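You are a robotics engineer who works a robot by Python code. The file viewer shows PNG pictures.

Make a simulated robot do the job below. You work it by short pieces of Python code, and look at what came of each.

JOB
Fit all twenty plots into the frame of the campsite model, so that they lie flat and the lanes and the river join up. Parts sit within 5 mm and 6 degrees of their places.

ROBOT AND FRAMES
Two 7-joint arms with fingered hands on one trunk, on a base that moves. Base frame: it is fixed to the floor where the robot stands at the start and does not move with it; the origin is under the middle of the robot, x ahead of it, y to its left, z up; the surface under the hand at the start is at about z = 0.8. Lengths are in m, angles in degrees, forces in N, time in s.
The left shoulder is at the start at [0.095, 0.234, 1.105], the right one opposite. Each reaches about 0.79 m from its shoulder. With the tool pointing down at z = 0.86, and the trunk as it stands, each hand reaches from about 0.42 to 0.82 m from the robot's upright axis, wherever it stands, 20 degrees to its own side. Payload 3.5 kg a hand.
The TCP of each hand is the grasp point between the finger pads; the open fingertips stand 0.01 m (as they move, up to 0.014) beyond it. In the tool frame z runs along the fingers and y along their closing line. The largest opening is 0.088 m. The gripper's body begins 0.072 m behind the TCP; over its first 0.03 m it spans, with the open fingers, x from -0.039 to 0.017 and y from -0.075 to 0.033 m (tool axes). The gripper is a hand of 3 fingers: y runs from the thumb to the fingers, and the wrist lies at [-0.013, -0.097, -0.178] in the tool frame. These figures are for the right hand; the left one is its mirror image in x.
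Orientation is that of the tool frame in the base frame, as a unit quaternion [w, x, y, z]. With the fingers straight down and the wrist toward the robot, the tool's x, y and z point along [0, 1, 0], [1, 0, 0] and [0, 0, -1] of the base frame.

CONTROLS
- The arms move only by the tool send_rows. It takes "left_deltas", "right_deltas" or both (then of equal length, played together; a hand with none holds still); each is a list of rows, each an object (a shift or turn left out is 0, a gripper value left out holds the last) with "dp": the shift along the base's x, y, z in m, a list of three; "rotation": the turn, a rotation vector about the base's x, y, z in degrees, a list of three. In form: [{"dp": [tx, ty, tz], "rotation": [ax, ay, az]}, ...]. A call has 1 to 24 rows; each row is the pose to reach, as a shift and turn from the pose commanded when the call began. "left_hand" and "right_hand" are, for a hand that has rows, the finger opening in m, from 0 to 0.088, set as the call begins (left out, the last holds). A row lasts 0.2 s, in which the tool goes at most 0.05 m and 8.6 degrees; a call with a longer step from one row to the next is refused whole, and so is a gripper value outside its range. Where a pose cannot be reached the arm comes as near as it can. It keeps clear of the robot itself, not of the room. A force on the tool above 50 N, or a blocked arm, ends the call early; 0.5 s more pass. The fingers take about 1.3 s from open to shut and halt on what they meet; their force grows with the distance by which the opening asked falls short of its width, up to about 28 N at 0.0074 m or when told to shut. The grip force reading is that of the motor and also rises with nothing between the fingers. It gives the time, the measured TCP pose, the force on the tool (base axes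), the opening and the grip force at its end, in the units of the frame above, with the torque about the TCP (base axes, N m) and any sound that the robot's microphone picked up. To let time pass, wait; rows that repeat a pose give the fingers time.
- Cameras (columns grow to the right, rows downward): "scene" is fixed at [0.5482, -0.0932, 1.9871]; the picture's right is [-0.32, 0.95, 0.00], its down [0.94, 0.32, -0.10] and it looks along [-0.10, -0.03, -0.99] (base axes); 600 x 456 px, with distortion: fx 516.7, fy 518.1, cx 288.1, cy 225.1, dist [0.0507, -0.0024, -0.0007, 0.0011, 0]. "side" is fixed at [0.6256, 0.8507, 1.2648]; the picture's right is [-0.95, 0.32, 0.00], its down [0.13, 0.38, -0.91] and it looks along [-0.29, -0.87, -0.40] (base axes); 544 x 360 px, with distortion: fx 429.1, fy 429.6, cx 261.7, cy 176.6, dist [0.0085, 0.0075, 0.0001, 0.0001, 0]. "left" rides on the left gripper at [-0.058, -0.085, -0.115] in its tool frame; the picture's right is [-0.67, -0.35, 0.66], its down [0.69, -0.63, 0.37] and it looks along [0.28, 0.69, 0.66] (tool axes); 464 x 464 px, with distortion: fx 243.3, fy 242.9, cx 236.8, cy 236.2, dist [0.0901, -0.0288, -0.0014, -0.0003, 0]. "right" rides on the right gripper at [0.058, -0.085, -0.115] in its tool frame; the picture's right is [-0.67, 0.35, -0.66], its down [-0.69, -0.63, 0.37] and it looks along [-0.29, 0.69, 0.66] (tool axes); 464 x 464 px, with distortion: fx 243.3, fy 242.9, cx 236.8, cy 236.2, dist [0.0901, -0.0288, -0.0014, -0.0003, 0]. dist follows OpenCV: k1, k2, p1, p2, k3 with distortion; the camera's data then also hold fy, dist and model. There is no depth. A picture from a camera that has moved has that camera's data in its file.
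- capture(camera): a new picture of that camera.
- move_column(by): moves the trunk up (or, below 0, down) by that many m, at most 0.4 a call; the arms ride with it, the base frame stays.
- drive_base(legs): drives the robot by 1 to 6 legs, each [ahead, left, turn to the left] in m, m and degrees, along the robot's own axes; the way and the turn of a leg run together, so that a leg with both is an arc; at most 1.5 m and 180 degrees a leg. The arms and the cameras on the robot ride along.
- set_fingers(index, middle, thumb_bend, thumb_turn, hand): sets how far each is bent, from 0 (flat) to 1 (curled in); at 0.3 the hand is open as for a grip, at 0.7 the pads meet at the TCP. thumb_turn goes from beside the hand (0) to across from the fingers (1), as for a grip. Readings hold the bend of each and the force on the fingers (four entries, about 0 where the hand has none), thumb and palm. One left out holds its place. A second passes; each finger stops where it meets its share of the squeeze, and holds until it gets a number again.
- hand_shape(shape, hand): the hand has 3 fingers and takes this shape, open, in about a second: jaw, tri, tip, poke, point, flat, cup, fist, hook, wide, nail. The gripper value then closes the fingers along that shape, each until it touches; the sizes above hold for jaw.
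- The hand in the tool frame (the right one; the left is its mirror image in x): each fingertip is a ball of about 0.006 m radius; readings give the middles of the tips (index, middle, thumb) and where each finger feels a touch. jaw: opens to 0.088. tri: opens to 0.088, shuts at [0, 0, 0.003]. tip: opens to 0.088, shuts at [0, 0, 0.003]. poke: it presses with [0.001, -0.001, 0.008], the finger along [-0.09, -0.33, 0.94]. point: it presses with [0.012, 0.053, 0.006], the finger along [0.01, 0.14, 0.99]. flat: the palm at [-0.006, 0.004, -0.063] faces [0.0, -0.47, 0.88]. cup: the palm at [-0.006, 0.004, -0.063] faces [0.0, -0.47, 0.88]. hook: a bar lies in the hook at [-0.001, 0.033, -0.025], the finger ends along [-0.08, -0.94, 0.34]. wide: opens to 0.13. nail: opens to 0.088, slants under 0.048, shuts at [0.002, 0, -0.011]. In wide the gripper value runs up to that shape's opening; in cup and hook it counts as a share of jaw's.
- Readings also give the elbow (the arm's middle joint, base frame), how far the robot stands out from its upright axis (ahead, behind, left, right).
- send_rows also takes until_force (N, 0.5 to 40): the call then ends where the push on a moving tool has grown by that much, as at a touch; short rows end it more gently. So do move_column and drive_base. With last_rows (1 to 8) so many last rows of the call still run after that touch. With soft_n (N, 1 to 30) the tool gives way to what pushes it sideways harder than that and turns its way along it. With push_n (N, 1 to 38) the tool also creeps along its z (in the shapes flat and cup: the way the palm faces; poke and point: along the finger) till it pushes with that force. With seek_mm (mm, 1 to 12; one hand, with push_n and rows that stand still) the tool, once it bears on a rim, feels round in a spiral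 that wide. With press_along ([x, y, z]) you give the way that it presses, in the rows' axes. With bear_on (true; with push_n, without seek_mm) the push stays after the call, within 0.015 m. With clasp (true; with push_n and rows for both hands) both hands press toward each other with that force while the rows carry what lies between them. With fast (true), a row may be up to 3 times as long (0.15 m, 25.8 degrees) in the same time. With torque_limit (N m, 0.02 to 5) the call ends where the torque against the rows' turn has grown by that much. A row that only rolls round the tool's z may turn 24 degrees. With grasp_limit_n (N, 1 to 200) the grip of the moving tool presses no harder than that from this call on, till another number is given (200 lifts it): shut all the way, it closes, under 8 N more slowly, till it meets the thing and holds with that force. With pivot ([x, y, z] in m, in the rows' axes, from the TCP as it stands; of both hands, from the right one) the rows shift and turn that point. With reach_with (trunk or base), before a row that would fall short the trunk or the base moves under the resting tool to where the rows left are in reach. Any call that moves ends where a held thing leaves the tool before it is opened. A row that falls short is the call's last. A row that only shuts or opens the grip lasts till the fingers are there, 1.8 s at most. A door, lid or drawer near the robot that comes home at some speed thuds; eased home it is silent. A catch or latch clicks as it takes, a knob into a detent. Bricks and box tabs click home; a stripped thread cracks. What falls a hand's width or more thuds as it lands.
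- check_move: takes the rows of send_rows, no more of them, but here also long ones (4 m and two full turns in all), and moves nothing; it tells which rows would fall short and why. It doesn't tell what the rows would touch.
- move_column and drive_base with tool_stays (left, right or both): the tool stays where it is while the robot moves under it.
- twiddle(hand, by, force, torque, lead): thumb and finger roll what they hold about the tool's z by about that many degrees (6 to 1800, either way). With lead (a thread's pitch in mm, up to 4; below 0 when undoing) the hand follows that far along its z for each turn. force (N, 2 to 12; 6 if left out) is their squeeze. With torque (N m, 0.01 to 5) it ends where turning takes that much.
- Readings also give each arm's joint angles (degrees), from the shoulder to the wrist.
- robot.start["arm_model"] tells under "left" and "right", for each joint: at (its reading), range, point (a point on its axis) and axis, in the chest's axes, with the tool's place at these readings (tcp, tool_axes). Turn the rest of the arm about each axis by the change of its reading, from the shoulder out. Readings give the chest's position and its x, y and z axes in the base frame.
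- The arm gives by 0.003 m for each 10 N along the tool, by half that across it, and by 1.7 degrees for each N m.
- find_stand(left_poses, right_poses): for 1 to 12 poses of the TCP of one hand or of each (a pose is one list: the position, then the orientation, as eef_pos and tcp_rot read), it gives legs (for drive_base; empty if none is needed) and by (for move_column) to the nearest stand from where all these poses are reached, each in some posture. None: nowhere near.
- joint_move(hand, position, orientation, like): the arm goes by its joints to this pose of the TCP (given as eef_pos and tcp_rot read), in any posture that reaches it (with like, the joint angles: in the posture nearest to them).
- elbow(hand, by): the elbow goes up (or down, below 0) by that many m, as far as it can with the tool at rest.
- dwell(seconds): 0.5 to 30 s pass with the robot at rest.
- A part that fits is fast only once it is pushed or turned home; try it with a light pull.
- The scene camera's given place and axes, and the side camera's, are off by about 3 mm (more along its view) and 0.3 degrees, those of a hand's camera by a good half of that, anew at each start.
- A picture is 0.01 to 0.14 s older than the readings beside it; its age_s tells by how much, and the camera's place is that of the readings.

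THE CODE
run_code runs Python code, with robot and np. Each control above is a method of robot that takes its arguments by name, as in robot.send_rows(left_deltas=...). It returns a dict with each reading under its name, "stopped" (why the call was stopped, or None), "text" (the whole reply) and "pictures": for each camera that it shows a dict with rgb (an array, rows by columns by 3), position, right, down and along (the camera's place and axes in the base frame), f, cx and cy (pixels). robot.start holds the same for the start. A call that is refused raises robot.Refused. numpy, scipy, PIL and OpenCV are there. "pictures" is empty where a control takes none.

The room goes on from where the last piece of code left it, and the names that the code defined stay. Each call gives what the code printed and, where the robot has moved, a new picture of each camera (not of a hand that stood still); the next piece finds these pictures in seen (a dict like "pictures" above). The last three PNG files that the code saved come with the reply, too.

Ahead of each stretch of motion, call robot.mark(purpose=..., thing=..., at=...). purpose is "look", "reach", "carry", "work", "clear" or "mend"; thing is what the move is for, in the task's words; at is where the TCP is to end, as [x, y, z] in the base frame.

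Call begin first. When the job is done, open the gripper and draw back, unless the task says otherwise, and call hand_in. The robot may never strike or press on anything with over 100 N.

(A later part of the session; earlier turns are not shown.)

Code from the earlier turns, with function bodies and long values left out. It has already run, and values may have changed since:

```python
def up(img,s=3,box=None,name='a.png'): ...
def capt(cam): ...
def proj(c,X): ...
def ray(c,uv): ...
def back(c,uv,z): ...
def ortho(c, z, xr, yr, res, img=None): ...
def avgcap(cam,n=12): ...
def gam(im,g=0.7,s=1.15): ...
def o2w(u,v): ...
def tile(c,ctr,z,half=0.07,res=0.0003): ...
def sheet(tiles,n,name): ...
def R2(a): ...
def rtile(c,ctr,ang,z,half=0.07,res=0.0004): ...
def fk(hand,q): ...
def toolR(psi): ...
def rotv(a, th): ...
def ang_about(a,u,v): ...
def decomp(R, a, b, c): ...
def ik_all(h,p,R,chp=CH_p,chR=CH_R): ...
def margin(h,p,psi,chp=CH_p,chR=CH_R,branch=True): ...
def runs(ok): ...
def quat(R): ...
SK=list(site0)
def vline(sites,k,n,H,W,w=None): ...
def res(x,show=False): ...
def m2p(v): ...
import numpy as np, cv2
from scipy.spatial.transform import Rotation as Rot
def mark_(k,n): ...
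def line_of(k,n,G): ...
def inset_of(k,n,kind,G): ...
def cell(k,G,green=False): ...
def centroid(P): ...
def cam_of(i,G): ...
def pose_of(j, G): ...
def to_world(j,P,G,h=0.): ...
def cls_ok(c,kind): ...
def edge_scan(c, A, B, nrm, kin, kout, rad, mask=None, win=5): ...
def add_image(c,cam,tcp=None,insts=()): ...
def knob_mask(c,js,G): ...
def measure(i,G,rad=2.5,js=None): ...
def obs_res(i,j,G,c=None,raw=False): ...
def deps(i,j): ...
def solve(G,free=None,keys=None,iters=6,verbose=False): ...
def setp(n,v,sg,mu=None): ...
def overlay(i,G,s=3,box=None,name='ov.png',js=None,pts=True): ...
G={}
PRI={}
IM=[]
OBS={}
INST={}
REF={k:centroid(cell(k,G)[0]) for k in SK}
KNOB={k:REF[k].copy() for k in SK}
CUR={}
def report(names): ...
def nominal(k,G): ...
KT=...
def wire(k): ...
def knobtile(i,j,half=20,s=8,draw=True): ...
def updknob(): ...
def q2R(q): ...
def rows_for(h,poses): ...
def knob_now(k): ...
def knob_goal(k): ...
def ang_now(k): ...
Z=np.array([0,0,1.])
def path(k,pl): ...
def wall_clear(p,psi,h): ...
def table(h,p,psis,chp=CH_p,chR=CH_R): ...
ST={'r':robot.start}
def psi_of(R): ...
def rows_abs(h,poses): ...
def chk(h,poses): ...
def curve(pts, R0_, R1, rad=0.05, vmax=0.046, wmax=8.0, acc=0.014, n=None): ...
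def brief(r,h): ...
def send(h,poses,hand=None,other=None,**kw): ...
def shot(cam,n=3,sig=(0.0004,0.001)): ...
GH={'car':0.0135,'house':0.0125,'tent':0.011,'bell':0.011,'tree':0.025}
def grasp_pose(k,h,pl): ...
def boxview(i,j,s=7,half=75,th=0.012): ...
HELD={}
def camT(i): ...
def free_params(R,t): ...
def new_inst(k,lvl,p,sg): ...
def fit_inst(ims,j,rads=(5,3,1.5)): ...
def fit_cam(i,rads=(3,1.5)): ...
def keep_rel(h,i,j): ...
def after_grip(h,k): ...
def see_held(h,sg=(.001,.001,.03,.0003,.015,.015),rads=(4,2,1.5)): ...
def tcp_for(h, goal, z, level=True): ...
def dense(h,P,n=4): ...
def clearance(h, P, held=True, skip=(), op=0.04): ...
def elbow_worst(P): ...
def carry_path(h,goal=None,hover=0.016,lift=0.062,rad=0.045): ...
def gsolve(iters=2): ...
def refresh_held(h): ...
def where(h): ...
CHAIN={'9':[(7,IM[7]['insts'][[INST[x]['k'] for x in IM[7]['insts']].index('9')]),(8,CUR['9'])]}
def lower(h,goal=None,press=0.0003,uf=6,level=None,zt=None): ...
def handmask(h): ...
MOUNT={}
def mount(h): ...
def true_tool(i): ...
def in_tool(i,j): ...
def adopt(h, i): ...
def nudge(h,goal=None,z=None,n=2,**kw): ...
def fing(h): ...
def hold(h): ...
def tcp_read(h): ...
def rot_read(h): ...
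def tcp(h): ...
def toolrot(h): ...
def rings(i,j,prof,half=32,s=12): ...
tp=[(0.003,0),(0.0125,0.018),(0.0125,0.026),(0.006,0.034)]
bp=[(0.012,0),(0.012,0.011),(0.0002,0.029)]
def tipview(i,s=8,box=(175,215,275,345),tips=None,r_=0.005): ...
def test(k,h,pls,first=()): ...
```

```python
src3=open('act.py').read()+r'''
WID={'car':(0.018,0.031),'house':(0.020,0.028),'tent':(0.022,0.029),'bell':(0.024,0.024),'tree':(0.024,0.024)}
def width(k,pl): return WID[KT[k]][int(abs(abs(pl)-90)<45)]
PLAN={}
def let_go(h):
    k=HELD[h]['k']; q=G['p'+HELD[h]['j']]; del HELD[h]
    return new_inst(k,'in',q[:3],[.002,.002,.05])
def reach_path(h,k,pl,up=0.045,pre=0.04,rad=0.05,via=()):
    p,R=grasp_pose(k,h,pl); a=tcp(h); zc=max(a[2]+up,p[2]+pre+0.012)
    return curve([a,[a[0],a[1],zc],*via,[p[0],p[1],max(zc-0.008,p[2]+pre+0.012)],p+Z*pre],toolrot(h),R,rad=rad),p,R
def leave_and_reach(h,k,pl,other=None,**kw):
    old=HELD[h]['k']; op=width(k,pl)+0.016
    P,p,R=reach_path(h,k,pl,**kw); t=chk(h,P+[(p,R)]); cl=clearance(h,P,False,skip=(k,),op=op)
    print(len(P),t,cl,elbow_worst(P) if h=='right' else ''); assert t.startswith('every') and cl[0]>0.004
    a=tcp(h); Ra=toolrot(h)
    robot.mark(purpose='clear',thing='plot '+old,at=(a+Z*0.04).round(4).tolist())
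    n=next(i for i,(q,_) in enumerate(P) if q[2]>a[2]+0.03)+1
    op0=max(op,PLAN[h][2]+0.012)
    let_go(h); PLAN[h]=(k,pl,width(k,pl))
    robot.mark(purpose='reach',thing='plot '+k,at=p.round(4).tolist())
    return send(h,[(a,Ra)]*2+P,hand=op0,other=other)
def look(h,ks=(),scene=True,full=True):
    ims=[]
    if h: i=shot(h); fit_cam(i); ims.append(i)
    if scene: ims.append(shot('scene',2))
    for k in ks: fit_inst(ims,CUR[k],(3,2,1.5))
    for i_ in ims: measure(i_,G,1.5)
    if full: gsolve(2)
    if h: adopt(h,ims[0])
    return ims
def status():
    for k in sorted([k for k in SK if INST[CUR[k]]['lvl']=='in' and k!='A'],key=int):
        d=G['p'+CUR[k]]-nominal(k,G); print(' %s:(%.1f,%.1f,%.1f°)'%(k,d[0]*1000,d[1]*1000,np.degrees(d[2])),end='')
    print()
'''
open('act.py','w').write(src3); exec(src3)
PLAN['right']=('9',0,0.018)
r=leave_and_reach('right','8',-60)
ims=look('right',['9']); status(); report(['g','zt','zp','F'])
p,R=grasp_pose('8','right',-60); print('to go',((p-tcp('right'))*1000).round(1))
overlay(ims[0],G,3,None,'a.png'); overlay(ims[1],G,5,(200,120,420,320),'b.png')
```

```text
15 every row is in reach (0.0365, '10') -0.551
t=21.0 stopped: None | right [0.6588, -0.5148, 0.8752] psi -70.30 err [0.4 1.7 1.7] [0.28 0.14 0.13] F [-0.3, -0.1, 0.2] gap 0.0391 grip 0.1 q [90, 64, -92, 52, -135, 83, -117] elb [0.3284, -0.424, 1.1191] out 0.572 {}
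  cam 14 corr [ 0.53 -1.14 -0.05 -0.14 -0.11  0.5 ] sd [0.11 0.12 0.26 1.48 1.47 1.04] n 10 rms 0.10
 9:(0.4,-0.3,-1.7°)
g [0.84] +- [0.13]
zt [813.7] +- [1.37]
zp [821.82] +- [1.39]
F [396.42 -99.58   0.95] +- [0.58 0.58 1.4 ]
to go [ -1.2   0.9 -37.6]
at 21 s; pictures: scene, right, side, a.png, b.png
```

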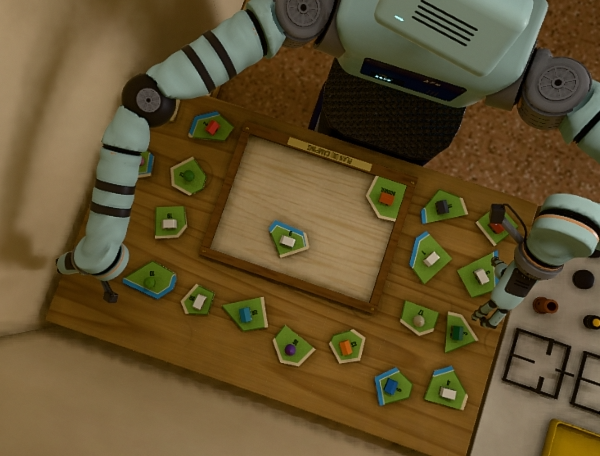

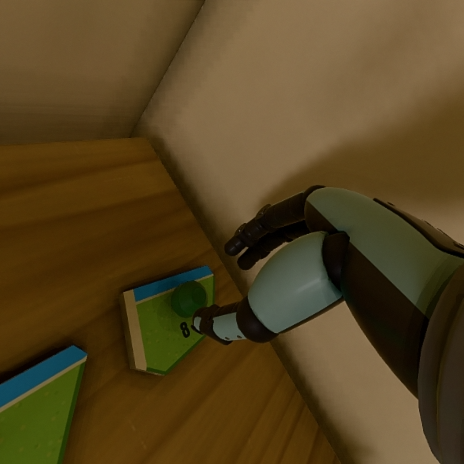

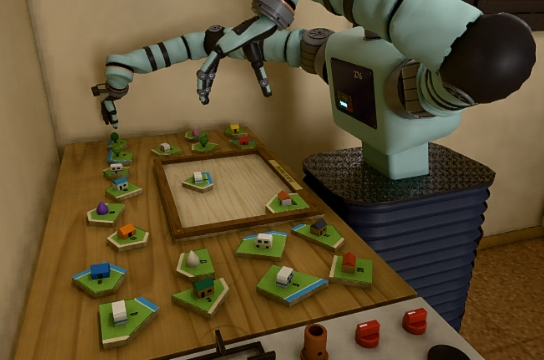

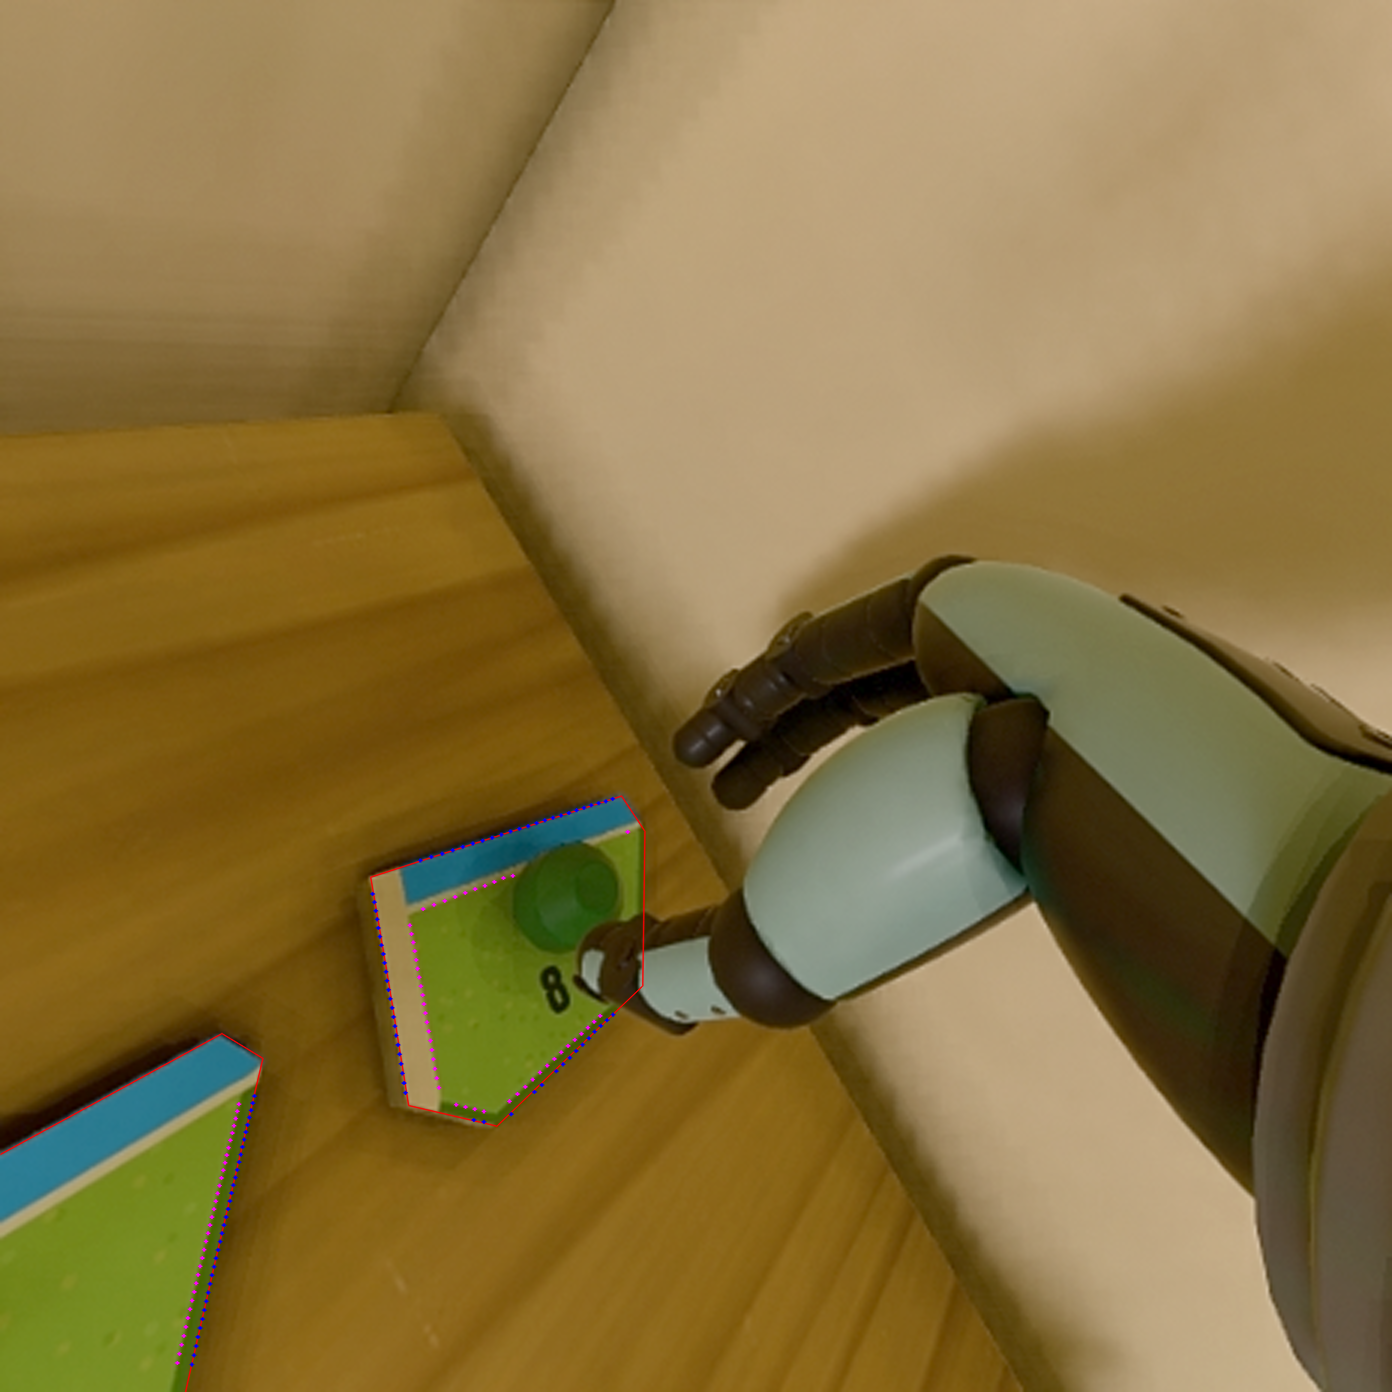

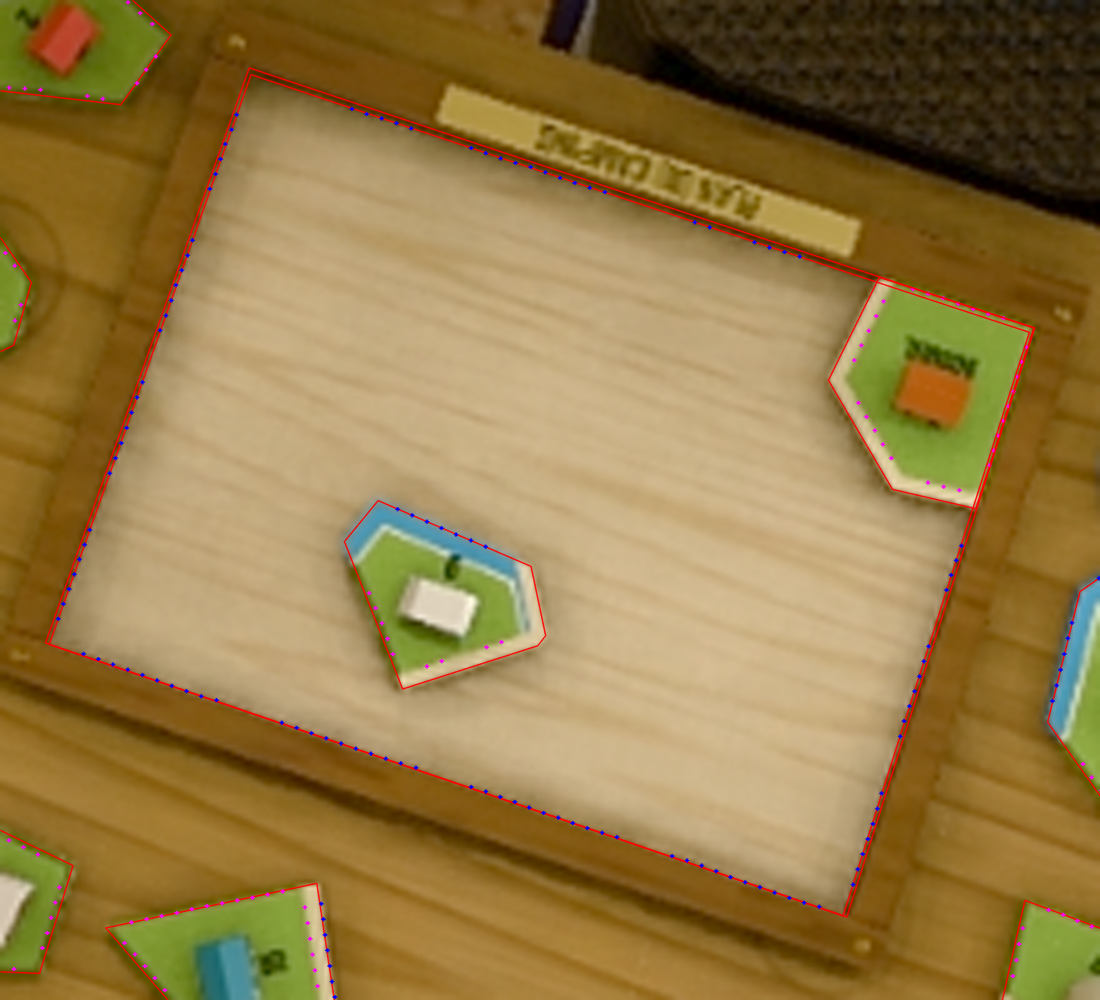

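```python
src3=open('act.py').read()+r'''
def grab(h,lim=8,dz=0.0):
    k,pl,w=PLAN[h]; p,R=grasp_pose(k,h,pl); p=p+Z*dz
    a,Ra=tcp(h),toolrot(h); d=a[2]-p[2]; rv=Rot.from_matrix(R@Ra.T).as_rotvec()
    P=[(np.array([*(a[:2]+(p[:2]-a[:2])*u),a[2]-d*f]),Rot.from_rotvec(rv*u).as_matrix()@Ra) for u,f in((0.6,0.18),(1,0.5),(1,0.8),(1,0.95),(1,1))]
    r=send(h,P)
    assert not r['stopped']
    r=send(h,hold(h)*2,hand=0.0,grasp_limit_n=lim); fing(h)
    CHAIN.pop(k,None)
    return after_grip(h,k)
'''
src3=src3.replace("[.003,.003,.06,.0002,.004,.004])","[.003,.003,.06,.0003,.01,.01])")
open('act.py','w').write(src3); exec(src3)
i,j=grab('right')
overlay(i,G,5,(100,200,300,420),'a.png')
```

```text
Traceback (most recent call last):
  File "code38", line 15, in <module>
    i,j=grab('right')
        ~~~~^^^^^^^^^
KeyError: 'right'
at 21 s; pictures: none, as the robot has not moved
```

```python
src3=open('act.py').read().replace("PLAN={}\n","").replace("MOUNT={}\n",""); open('act.py','w').write(src3)
PLAN['right']=('8',-60,0.024); mount('right')
i,j=grab('right')
overlay(i,G,5,(100,200,300,420),'a.png')
```

```text
t=22.4 stopped: None | right [0.655, -0.5163, 0.8373] psi -70.30 err [-2.2 -0.6  1.4] [-0.12  0.07  0.26] F [-0.2, -0.8, -0.6] gap 0.0391 grip 0.0 q [86, 62, -91, 51, -135, 79, -113] elb [0.3307, -0.4219, 1.0986] out 0.572 {}
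t=23.9 stopped: None | right [0.6551, -0.5162, 0.8369] psi -70.30 err [-2.1 -0.5  1. ] [-0.14  0.18  0.26] F [0.9, 0.2, -1.0] gap 0.0189 grip 7.2 q [86, 62, -91, 50, -135, 79, -113] elb [0.3307, -0.4219, 1.0986] out 0.564 {}
  fingers [4.9, 2.3, 0.0, 0.0, 7.3, 0.0] [[0.0063, 0.0168, 0.0036], [-0.0093, 0.013, 0.0032], [-0.0003, -0.0158, 0.0025]] [[0.0036, 0.0129, 0.0029], [-0.006, 0.0092, 0.0025], [0.0004, -0.0118, 0.0017]]
  cam 16 corr [0. 0. 0. 0. 0. 0.] sd [0.8 0.8 0.8 1.5 1.5 1.5] n 0 rms nan
  held 8 moved [ 1.5 -1.4] turn 0.11 dz 0.13 tilt [0.15 0.19] sd [0.08 0.14 3.87 0.19 8.06 6.05] n 7 rms 0.05 knob in tool [ 0.1 -1.  23.8]
at 24 s; pictures: scene, right, side, a.png
```

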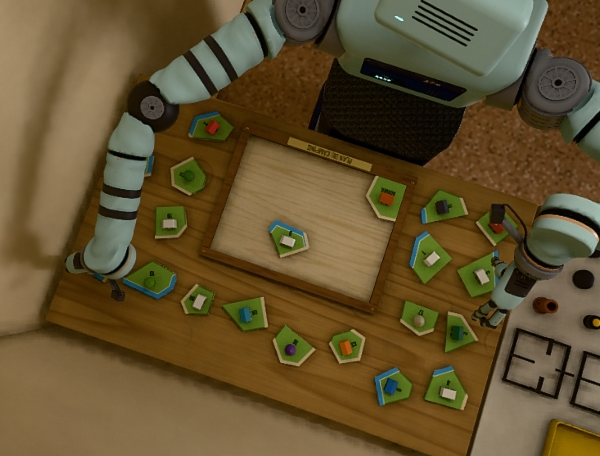

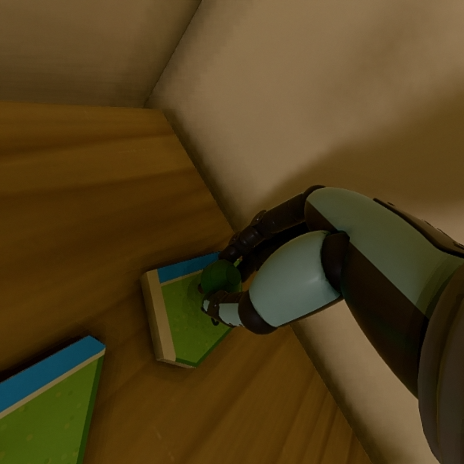

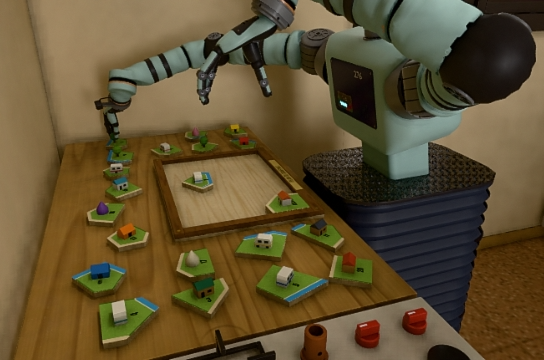

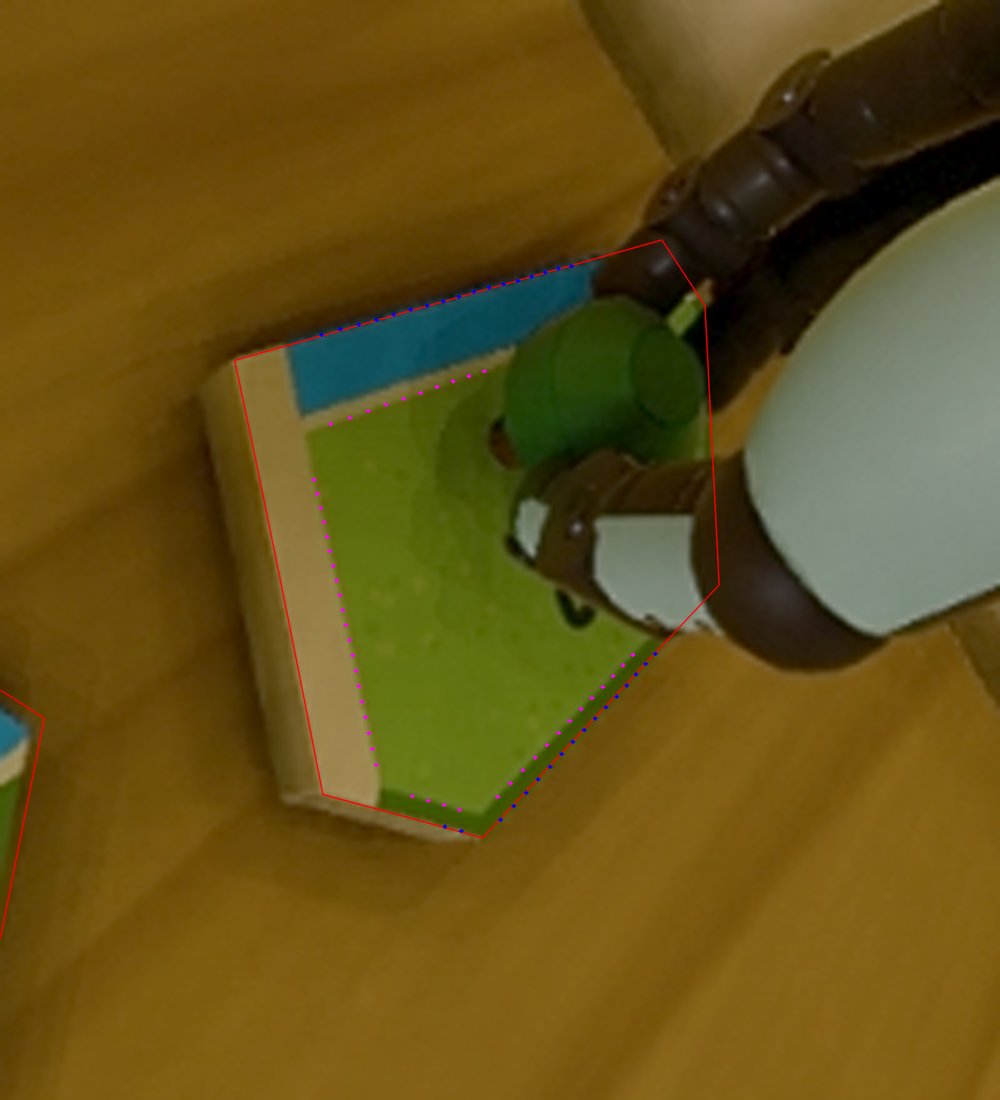

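```python
src=open('vis.py').read()
old=src[src.index("    if min((A-c['position'])@al"):src.index("    ab=proj(c,np.array([A,B]))")]
new='''    tt=np.linspace(0,1,41); XX=A+(B-A)*tt[:,None]; d=XX-c['position']; ok=(d@al)/np.linalg.norm(d,axis=1)>0.58
    if ok.sum()<4: return []
    A,B=XX[ok][0],XX[ok][-1]
'''
src=src.replace(old,new); open('vis.py','w').write(src); exec(src)
src3=open('act.py').read().replace("def fit_cam(i,rads=(3,1.5))","def fit_cam(i,rads=(6,3,1.5))")
src3=src3.replace("s,n,rms=fit_inst([i],j); keep_rel(h,i,j); q=G['p'+j]","s,n,rms=fit_inst([i],j); solve(G,free={'i%d'%i,'p'+j},keys=[(i,x) for x in IM[i]['insts']],iters=3); keep_rel(h,i,j); q=G['p'+j]")
src3+=r'''
def carry(h,goal=None,**kw):
    k=HELD[h]['k']; P=carry_path(h,goal,**kw); cl=clearance(h,P,op=PLAN[h][2]); t=chk(h,P+[(P[-1][0]-Z*0.016,P[-1][1])])
    print(len(P),cl,elbow_worst(P) if h=='right' else '',t); assert t.startswith('every') and cl[0]>0.005
    robot.mark(purpose='carry',thing='plot '+k,at=(P[-1][0]-Z*0.016).round(4).tolist())
    r=send(h,P); fing(h)
    return see_held(h,sg=(.002,.002,.08,.0005,.03,.03),rads=(6,3,1.5))
'''
open('act.py','w').write(src3); exec(src3)
i=16; j=CUR['8']; fit_cam(i); print(fit_inst([i],j)); solve(G,free={'i%d'%i,'p'+j},keys=[(i,x) for x in IM[i]['insts']],iters=3); keep_rel('right',i,j); print(in_tool(i,j),G['p'+j]-np.r_[G['p8_0'],G['zt'],0,0])
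i,j=carry('right')
overlay(i,G,3,None,'a.png')
```

```text
cam 16 corr [-0.17 -1.31 -0.28 -0.21  0.02  0.05] sd [0.16 0.19 0.72 1.49 1.49 1.34] n 4 rms 0.37
(array([7.77029602e-05, 1.37870513e-04, 3.84493640e-03, 1.85252286e-04,
       8.05096226e-03, 5.95626155e-03]), 7, np.float64(0.04438073713800782))
[ 0.00017157 -0.00099084  0.02368955] [ 1.39971555e-03 -2.64347484e-03  1.78137948e-03 -8.22857574e-06
  1.74856173e-03  2.66728470e-03]
16 (0.02, '9') -0.538 every row is in reach
t=28.3 stopped: None | right [0.4088, -0.127, 0.8622] psi -60.45 err [-0.7 -1.9  2.1] [ 0.11  0.03 -0.3 ] F [-0.1, -0.1, -0.4] gap 0.0182 grip 7.8 q [110, 43, -100, 126, -144, 124, -57] elb [0.384, -0.3058, 1.1692] out 0.373 {}
  fingers [5.5, 2.0, 0.0, 0.0, 7.3, 0.0] [[0.0052, 0.0155, 0.0027], [-0.0093, 0.013, 0.0032], [-0.0003, -0.0158, 0.0025]] [[0.004, 0.0116, 0.0037], [-0.0058, 0.01, 0.0028], [0.0003, -0.0113, 0.0015]]
  cam 17 corr [-0.46 -0.77  0.17 -0.2   2.2  -0.85] sd [0.09 0.13 0.18 0.61 0.53 0.49] n 29 rms 0.15
  held 8 slip [ 0.5  0.5 24.6 -0.1 15.7 -4.1] sd [ 0.06  0.18  3.54  0.23 11.58  7.79] n 7 rms 0.07
  off goal xy [-0.14  0.92] yaw 1.01 above seat 17.31 tilt [1.24 0.  ]
at 28 s; pictures: scene, right, side, a.png
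```

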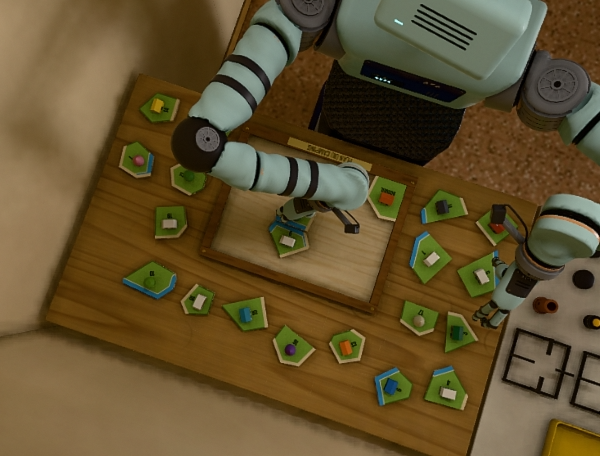

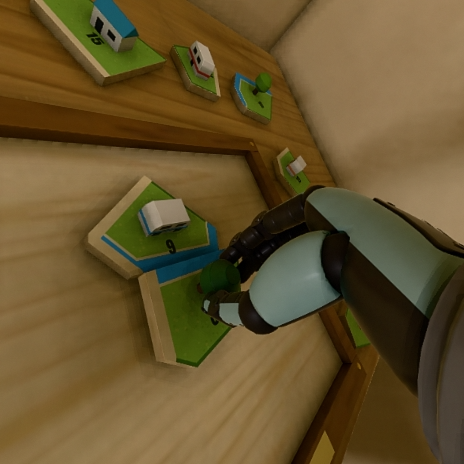

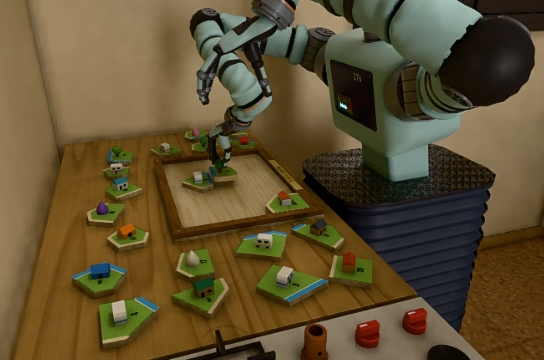

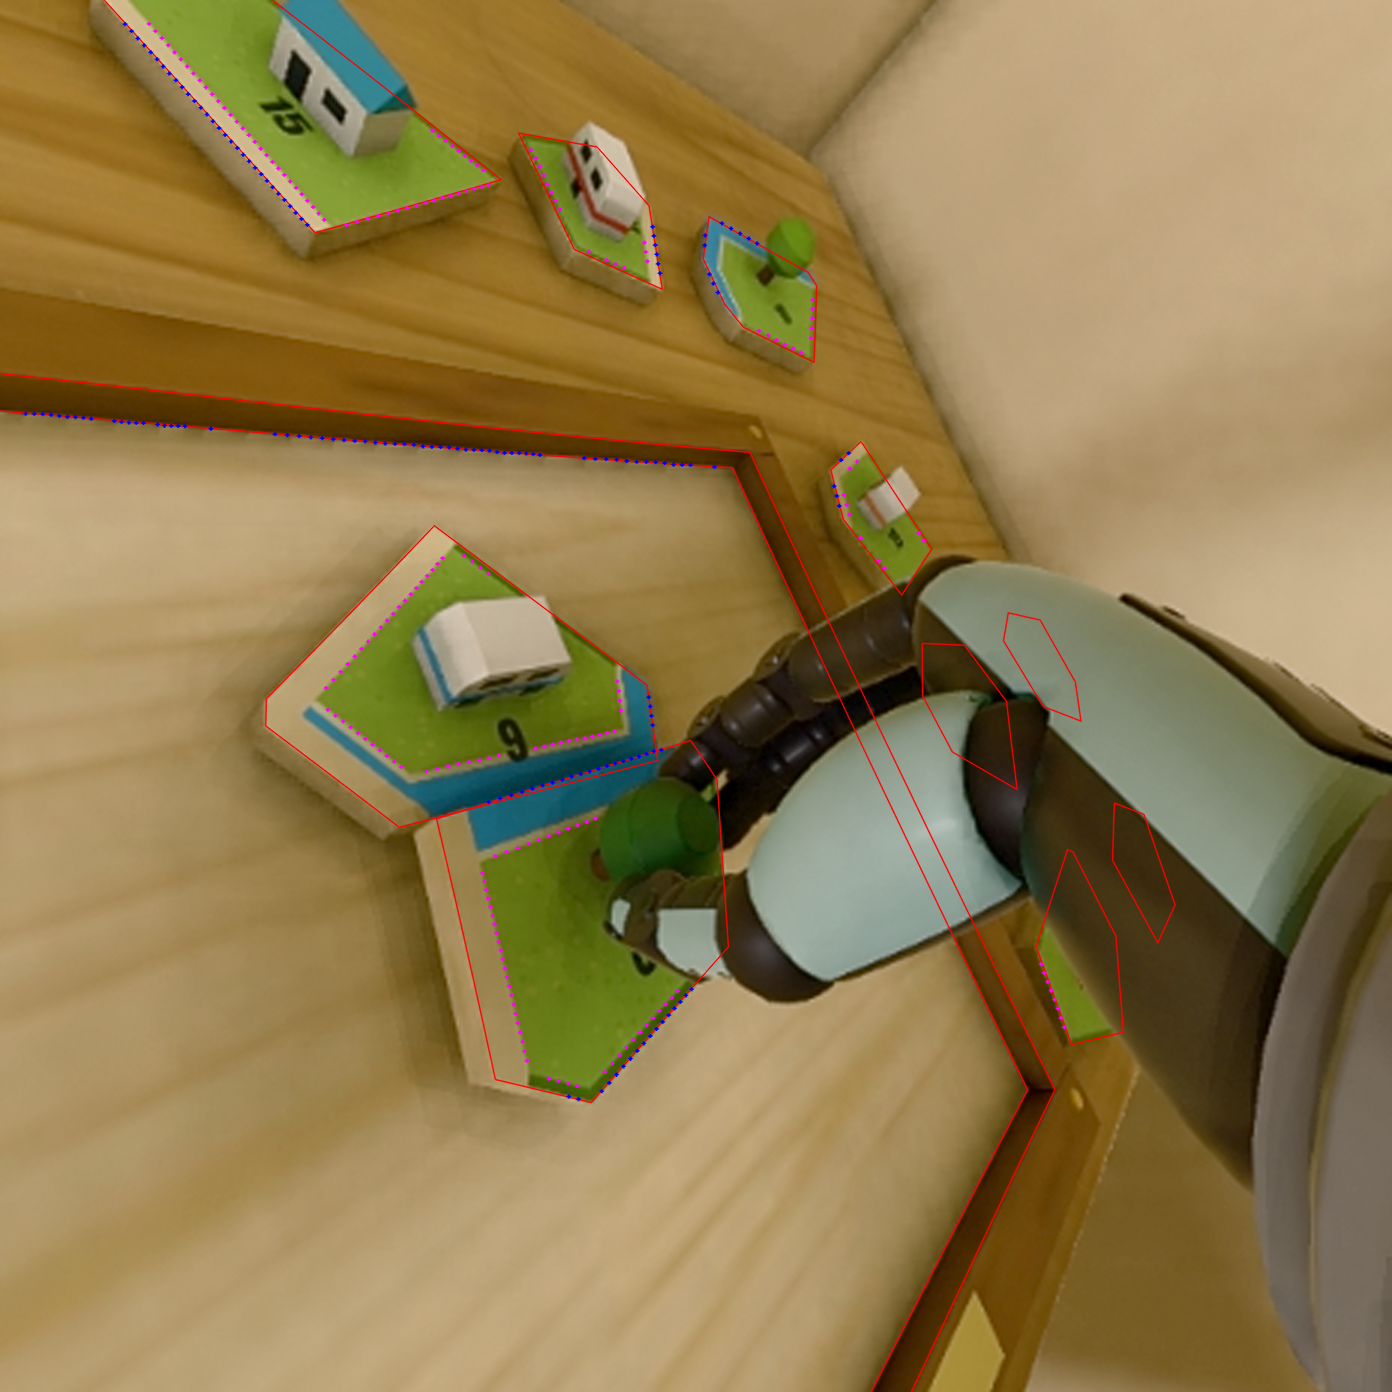

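```python
src3=open('act.py').read()+r'''
def gaps(k,pose=None,show=True):
    pose=G['p'+CUR[k]][:3] if pose is None else pose; P_,L_=cell(k,G); out={}
    W=(P_-REF[k])@R2(np.degrees(pose[2])).T+pose[:2]
    for e,n in enumerate(L_):
        ends=W[[e,(e+1)%len(W)]]
        if n in 'TBLR':
            f=G['F']; q=(ends-f[:2])@R2(np.degrees(f[2])); nn,d=line_of(k,n,G); out[n]=d-q@nn
        elif INST[CUR[n]]['lvl']=='in':
            f=G['p'+CUR[n]]; q=(ends-f[:2])@R2(np.degrees(f[2]))+REF[n]; nn,d=line_of(n,k,G); out[n]=q@nn-(d-G['g'][0]/2)
    if show: print('  gaps',k,{n:(v*1000).round(1).tolist() for n,v in out.items()})
    return out
def lower(h,goal=None,press=0.0,uf=6,level=None,zt=None):
    k=HELD[h]['k']; goal=nominal(k,G) if goal is None else goal; q=G['p'+HELD[h]['j']]
    if level is None: level=np.degrees(np.hypot(*q[4:]))>1.8
    zt=G['zp'][0]-press if zt is None else zt
    p,R=tcp_for(h,goal,zt,level=level); a=tcp(h); dz=a[2]-p[2]
    P=[(np.array([p[0],p[1],a[2]-dz*f]),R) for f in(0.1,0.4,0.72,0.92,1.0)]
    r=send(h,P,until_force=uf); fing(h)
    i,j=see_held(h,sg=(.002,.002,.08,.0005,.03,.03),rads=(5,3,1.5)); gaps(k); return i,j
'''
open('act.py','w').write(src3); exec(src3)
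gsolve(2); status(); where('right'); gaps('8',nominal('8',G)); report(['g','F','zp'])
i,j=lower('right')
overlay(i,G,5,(70,160,300,400),'a.png')
```

```text
9:(0.4,-0.2,-1.5°)
  off goal xy [-0.23  1.09] yaw 0.88 above seat 17.31 tilt [ 1.24 -0.01]
  gaps 8 {'9': [2.1, 0.1]}
g [0.82] +- [0.13]
F [396.69 -99.55   0.86] +- [0.5  0.5  1.25]
zp [821.86] +- [1.36]
t=29.6 stopped: None | right [0.4083, -0.1264, 0.8452] psi -60.93 err [-1.4 -0.1  2.4] [0.23 0.05 0.11] F [-1.1, 0.6, 0.8] gap 0.0178 grip 7.8 q [108, 41, -101, 125, -146, 123, -55] elb [0.3852, -0.3005, 1.1558] out 0.37 {}
  fingers [5.5, 2.1, 0.1, 0.0, 7.4, 0.0] [[0.0052, 0.0155, 0.0027], [-0.0093, 0.013, 0.0032], [-0.0003, -0.0158, 0.0025]] [[0.0052, 0.0117, 0.0026], [-0.0061, 0.0092, 0.0034], [0.0005, -0.0115, 0.002]]
  cam 18 corr [-0.26  0.14  0.8   0.09  1.26  0.67] sd [0.08 0.13 0.19 0.57 0.68 0.47] n 29 rms 0.24
  held 8 slip [-0.  -0.6 -9.7 -0.6 -3.7 11.9] sd [ 0.07  0.19  3.65  0.23 12.08  7.93] n 7 rms 0.08
  off goal xy [-0.31 -0.13] yaw -0.17 above seat -0.54 tilt [0.96 0.67]
  gaps 8 {'9': [2.3, 0.5]}
at 30 s; pictures: scene, right, side, a.png
```

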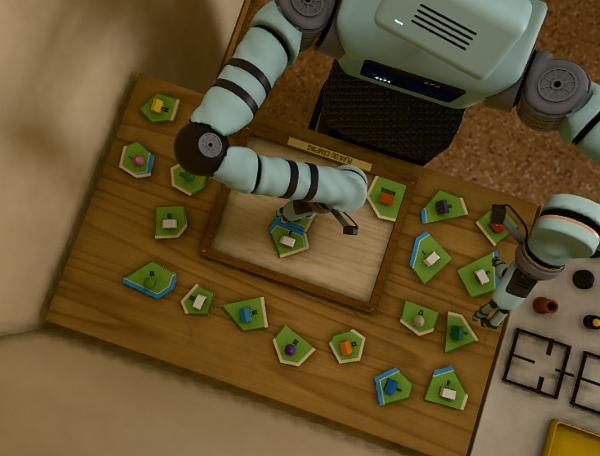

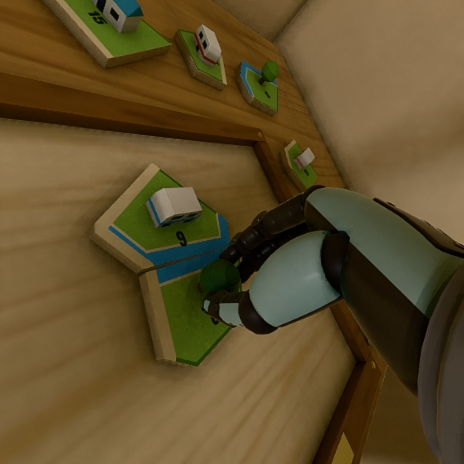

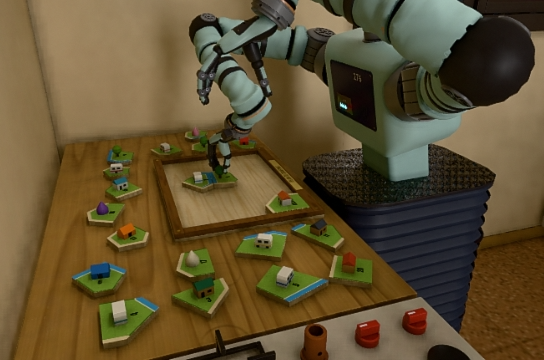

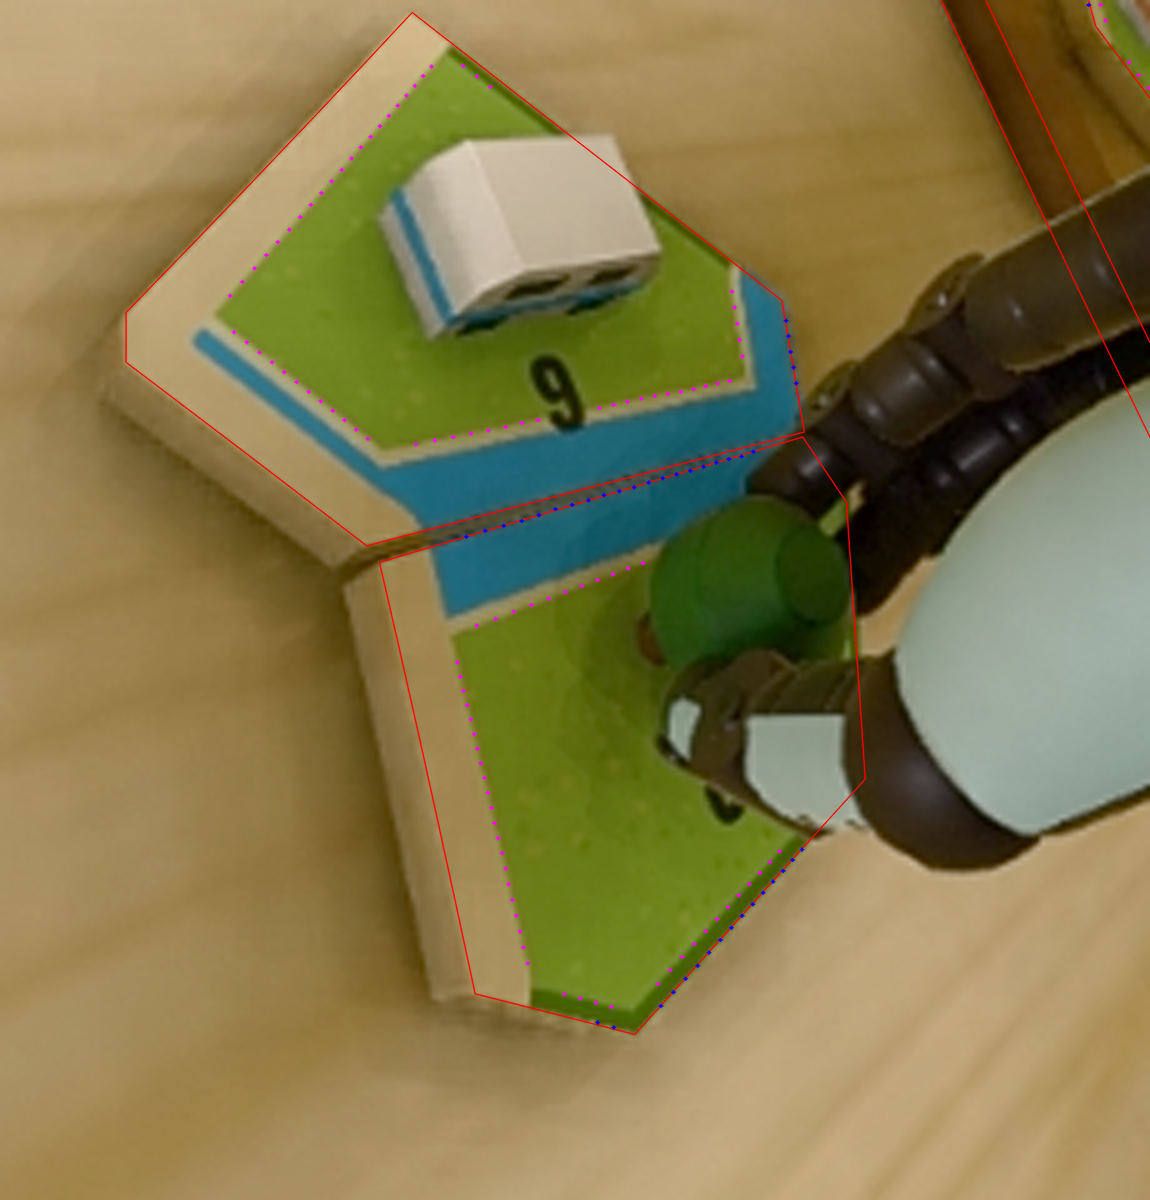

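```python
src3=open('act.py').read()+r'''
def placed(): return [k for k in SK if k!='A' and INST[CUR[k]]['lvl']=='in']
def recheck(ims,ks=None,thr=0.00035):
    # a seated plot may have been nudged: give it a new pose where the new pictures say so
    for k in (placed() if ks is None else ks):
        j=CUR[k]; old=G['p'+j].copy(); pri=PRI['p'+j]
        if not any(OBS.get((i,j)) for i in range(len(IM)) if i not in ims):
            fit_inst(ims,j,(3,2,1.5)); continue
        PRI['p'+j]=(old.copy(),[.001,.001,.02]); s,n,rms=fit_inst(ims,j,(2.5,1.5)); new=G['p'+j].copy(); G['p'+j][:]=old; PRI['p'+j]=pri
        d=(new-old)*[1,1,0.04]; s=s*[1,1,0.04]
        if n>=3 and (np.abs(d)>np.maximum(thr,2.5*s)).any():
            j2=new_inst(k,INST[j]['lvl'],new,[.001,.001,.02]); print('  moved',k,(d*1000).round(2))
            for i in ims:
                IM[i]['insts']=[j2 if x==j else x for x in IM[i]['insts']]; OBS[(i,j2)]=OBS.pop((i,j),[])
def look(h,scene=True,full=True):
    ims=[]
    if h: i=shot(h); fit_cam(i); ims.append(i)
    if scene: ims.append(shot('scene',2))
    recheck(ims)
    for i_ in ims: measure(i_,G,1.5)
    if full: gsolve(2)
    if h: adopt(h,ims[0])
    status(); return ims
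'''
open('act.py','w').write(src3); exec(src3)
r=leave_and_reach('right','10',-75)
ims=look('right')
p,R=grasp_pose('10','right',-75); print('to go',((p-tcp('right'))*1000).round(1))
```

```text
13 every row is in reach (0.0239, '9') -0.513
t=34.6 stopped: None | right [0.653, -0.3886, 0.878] psi -54.98 err [-2.2 -0.5  2.7] [ 0.15 -0.07 -0.26] F [0.5, 0.1, -0.4] gap 0.0391 grip 0.0 q [101, 65, -103, 76, -135, 81, -106] elb [0.3339, -0.4163, 1.1551] out 0.491 {}
  cam 19 corr [ 0.42 -0.42  0.12 -1.76  1.24  0.2 ] sd [0.08 0.09 0.15 1.39 1.18 0.55] n 17 rms 0.22
 8:(-3.0,-0.3,-2.5°) 9:(0.5,-0.1,-1.4°)
to go [ -0.9   0.7 -39.5]
at 35 s; pictures: scene, right, side
```

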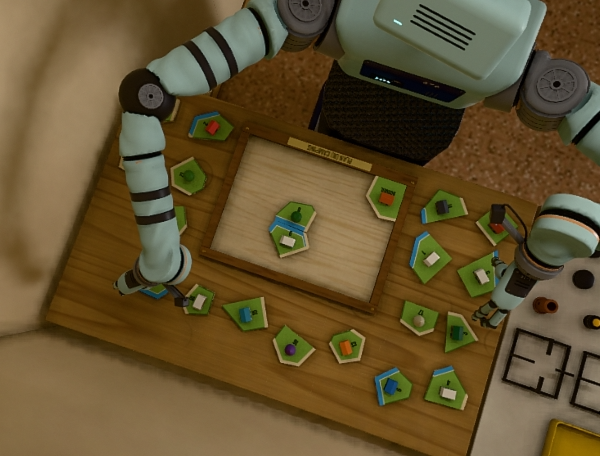

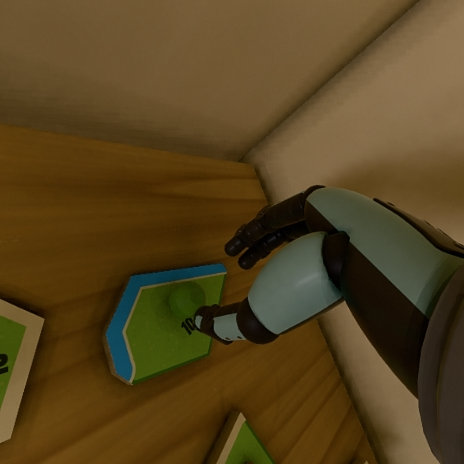

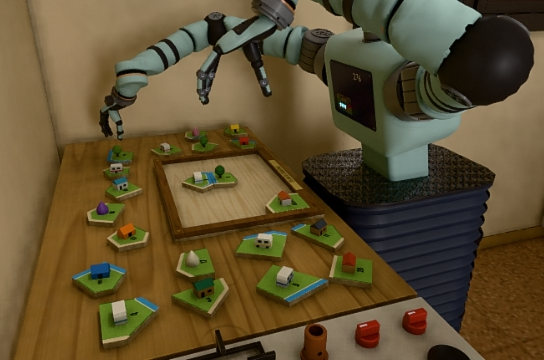

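```python
overlay(ims[1],G,10,(255,190,335,270),'b.png')
iside=shot('side',3); measure(iside,G,1.5); overlay(iside,G,10,(170,155,260,205),'c.png')
src2=open('mot.py').read().replace("off=np.array([-0.0015*s,-0.0028,0])","off=np.array([-0.0008*s,-0.0028 if KIND[k]=='box' else -0.001,0])"); open('mot.py','w').write(src2); exec(src2)
i,j=grab('right')
overlay(i,G,5,(80,200,300,420),'a.png')
```

```text
t=35.8 stopped: None | right [0.6497, -0.3862, 0.8378] psi -54.11 err [-3.   0.2  0.9] [ 0.1  -0.07 -0.04] F [0.6, -0.3, 0.6] gap 0.0391 grip 0.1 q [97, 63, -103, 76, -136, 77, -102] elb [0.3349, -0.4166, 1.1326] out 0.49 {}
t=37.3 stopped: None | right [0.6496, -0.3859, 0.838] psi -54.11 err [-3.1  0.5  1.1] [ 0.1  -0.07 -0.04] F [0.2, 0.4, 0.1] gap 0.0161 grip 5.7 q [97, 63, -103, 76, -136, 77, -102] elb [0.3349, -0.4166, 1.1326] out 0.49 {}
  fingers [5.3, 1.0, 0.0, 0.0, 6.3, 0.0] [[0.0058, 0.0144, 0.0039], [-0.0095, 0.0137, 0.0028], [0.0001, -0.0177, 0.0029]] [[0.0037, 0.0112, 0.0041], [-0.0068, 0.01, 0.0025], [-0.0009, -0.013, 0.0038]]
  cam 22 corr [ 0.54 -0.76  0.14  0.05 -0.15  0.16] sd [0.07 0.05 0.18 1.45 1.43 0.61] n 8 rms 0.18
  held 10 moved [-1.6  1.3] turn 0.67 dz -0.03 tilt [0.38 0.39] sd [0.05 0.11 2.65 0.15 4.77 4.24] n 9 rms 0.11 knob in tool [-1.2 -1.6 25.1]
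at 37 s; pictures: scene, right, side, b.png, c.png, a.png
```

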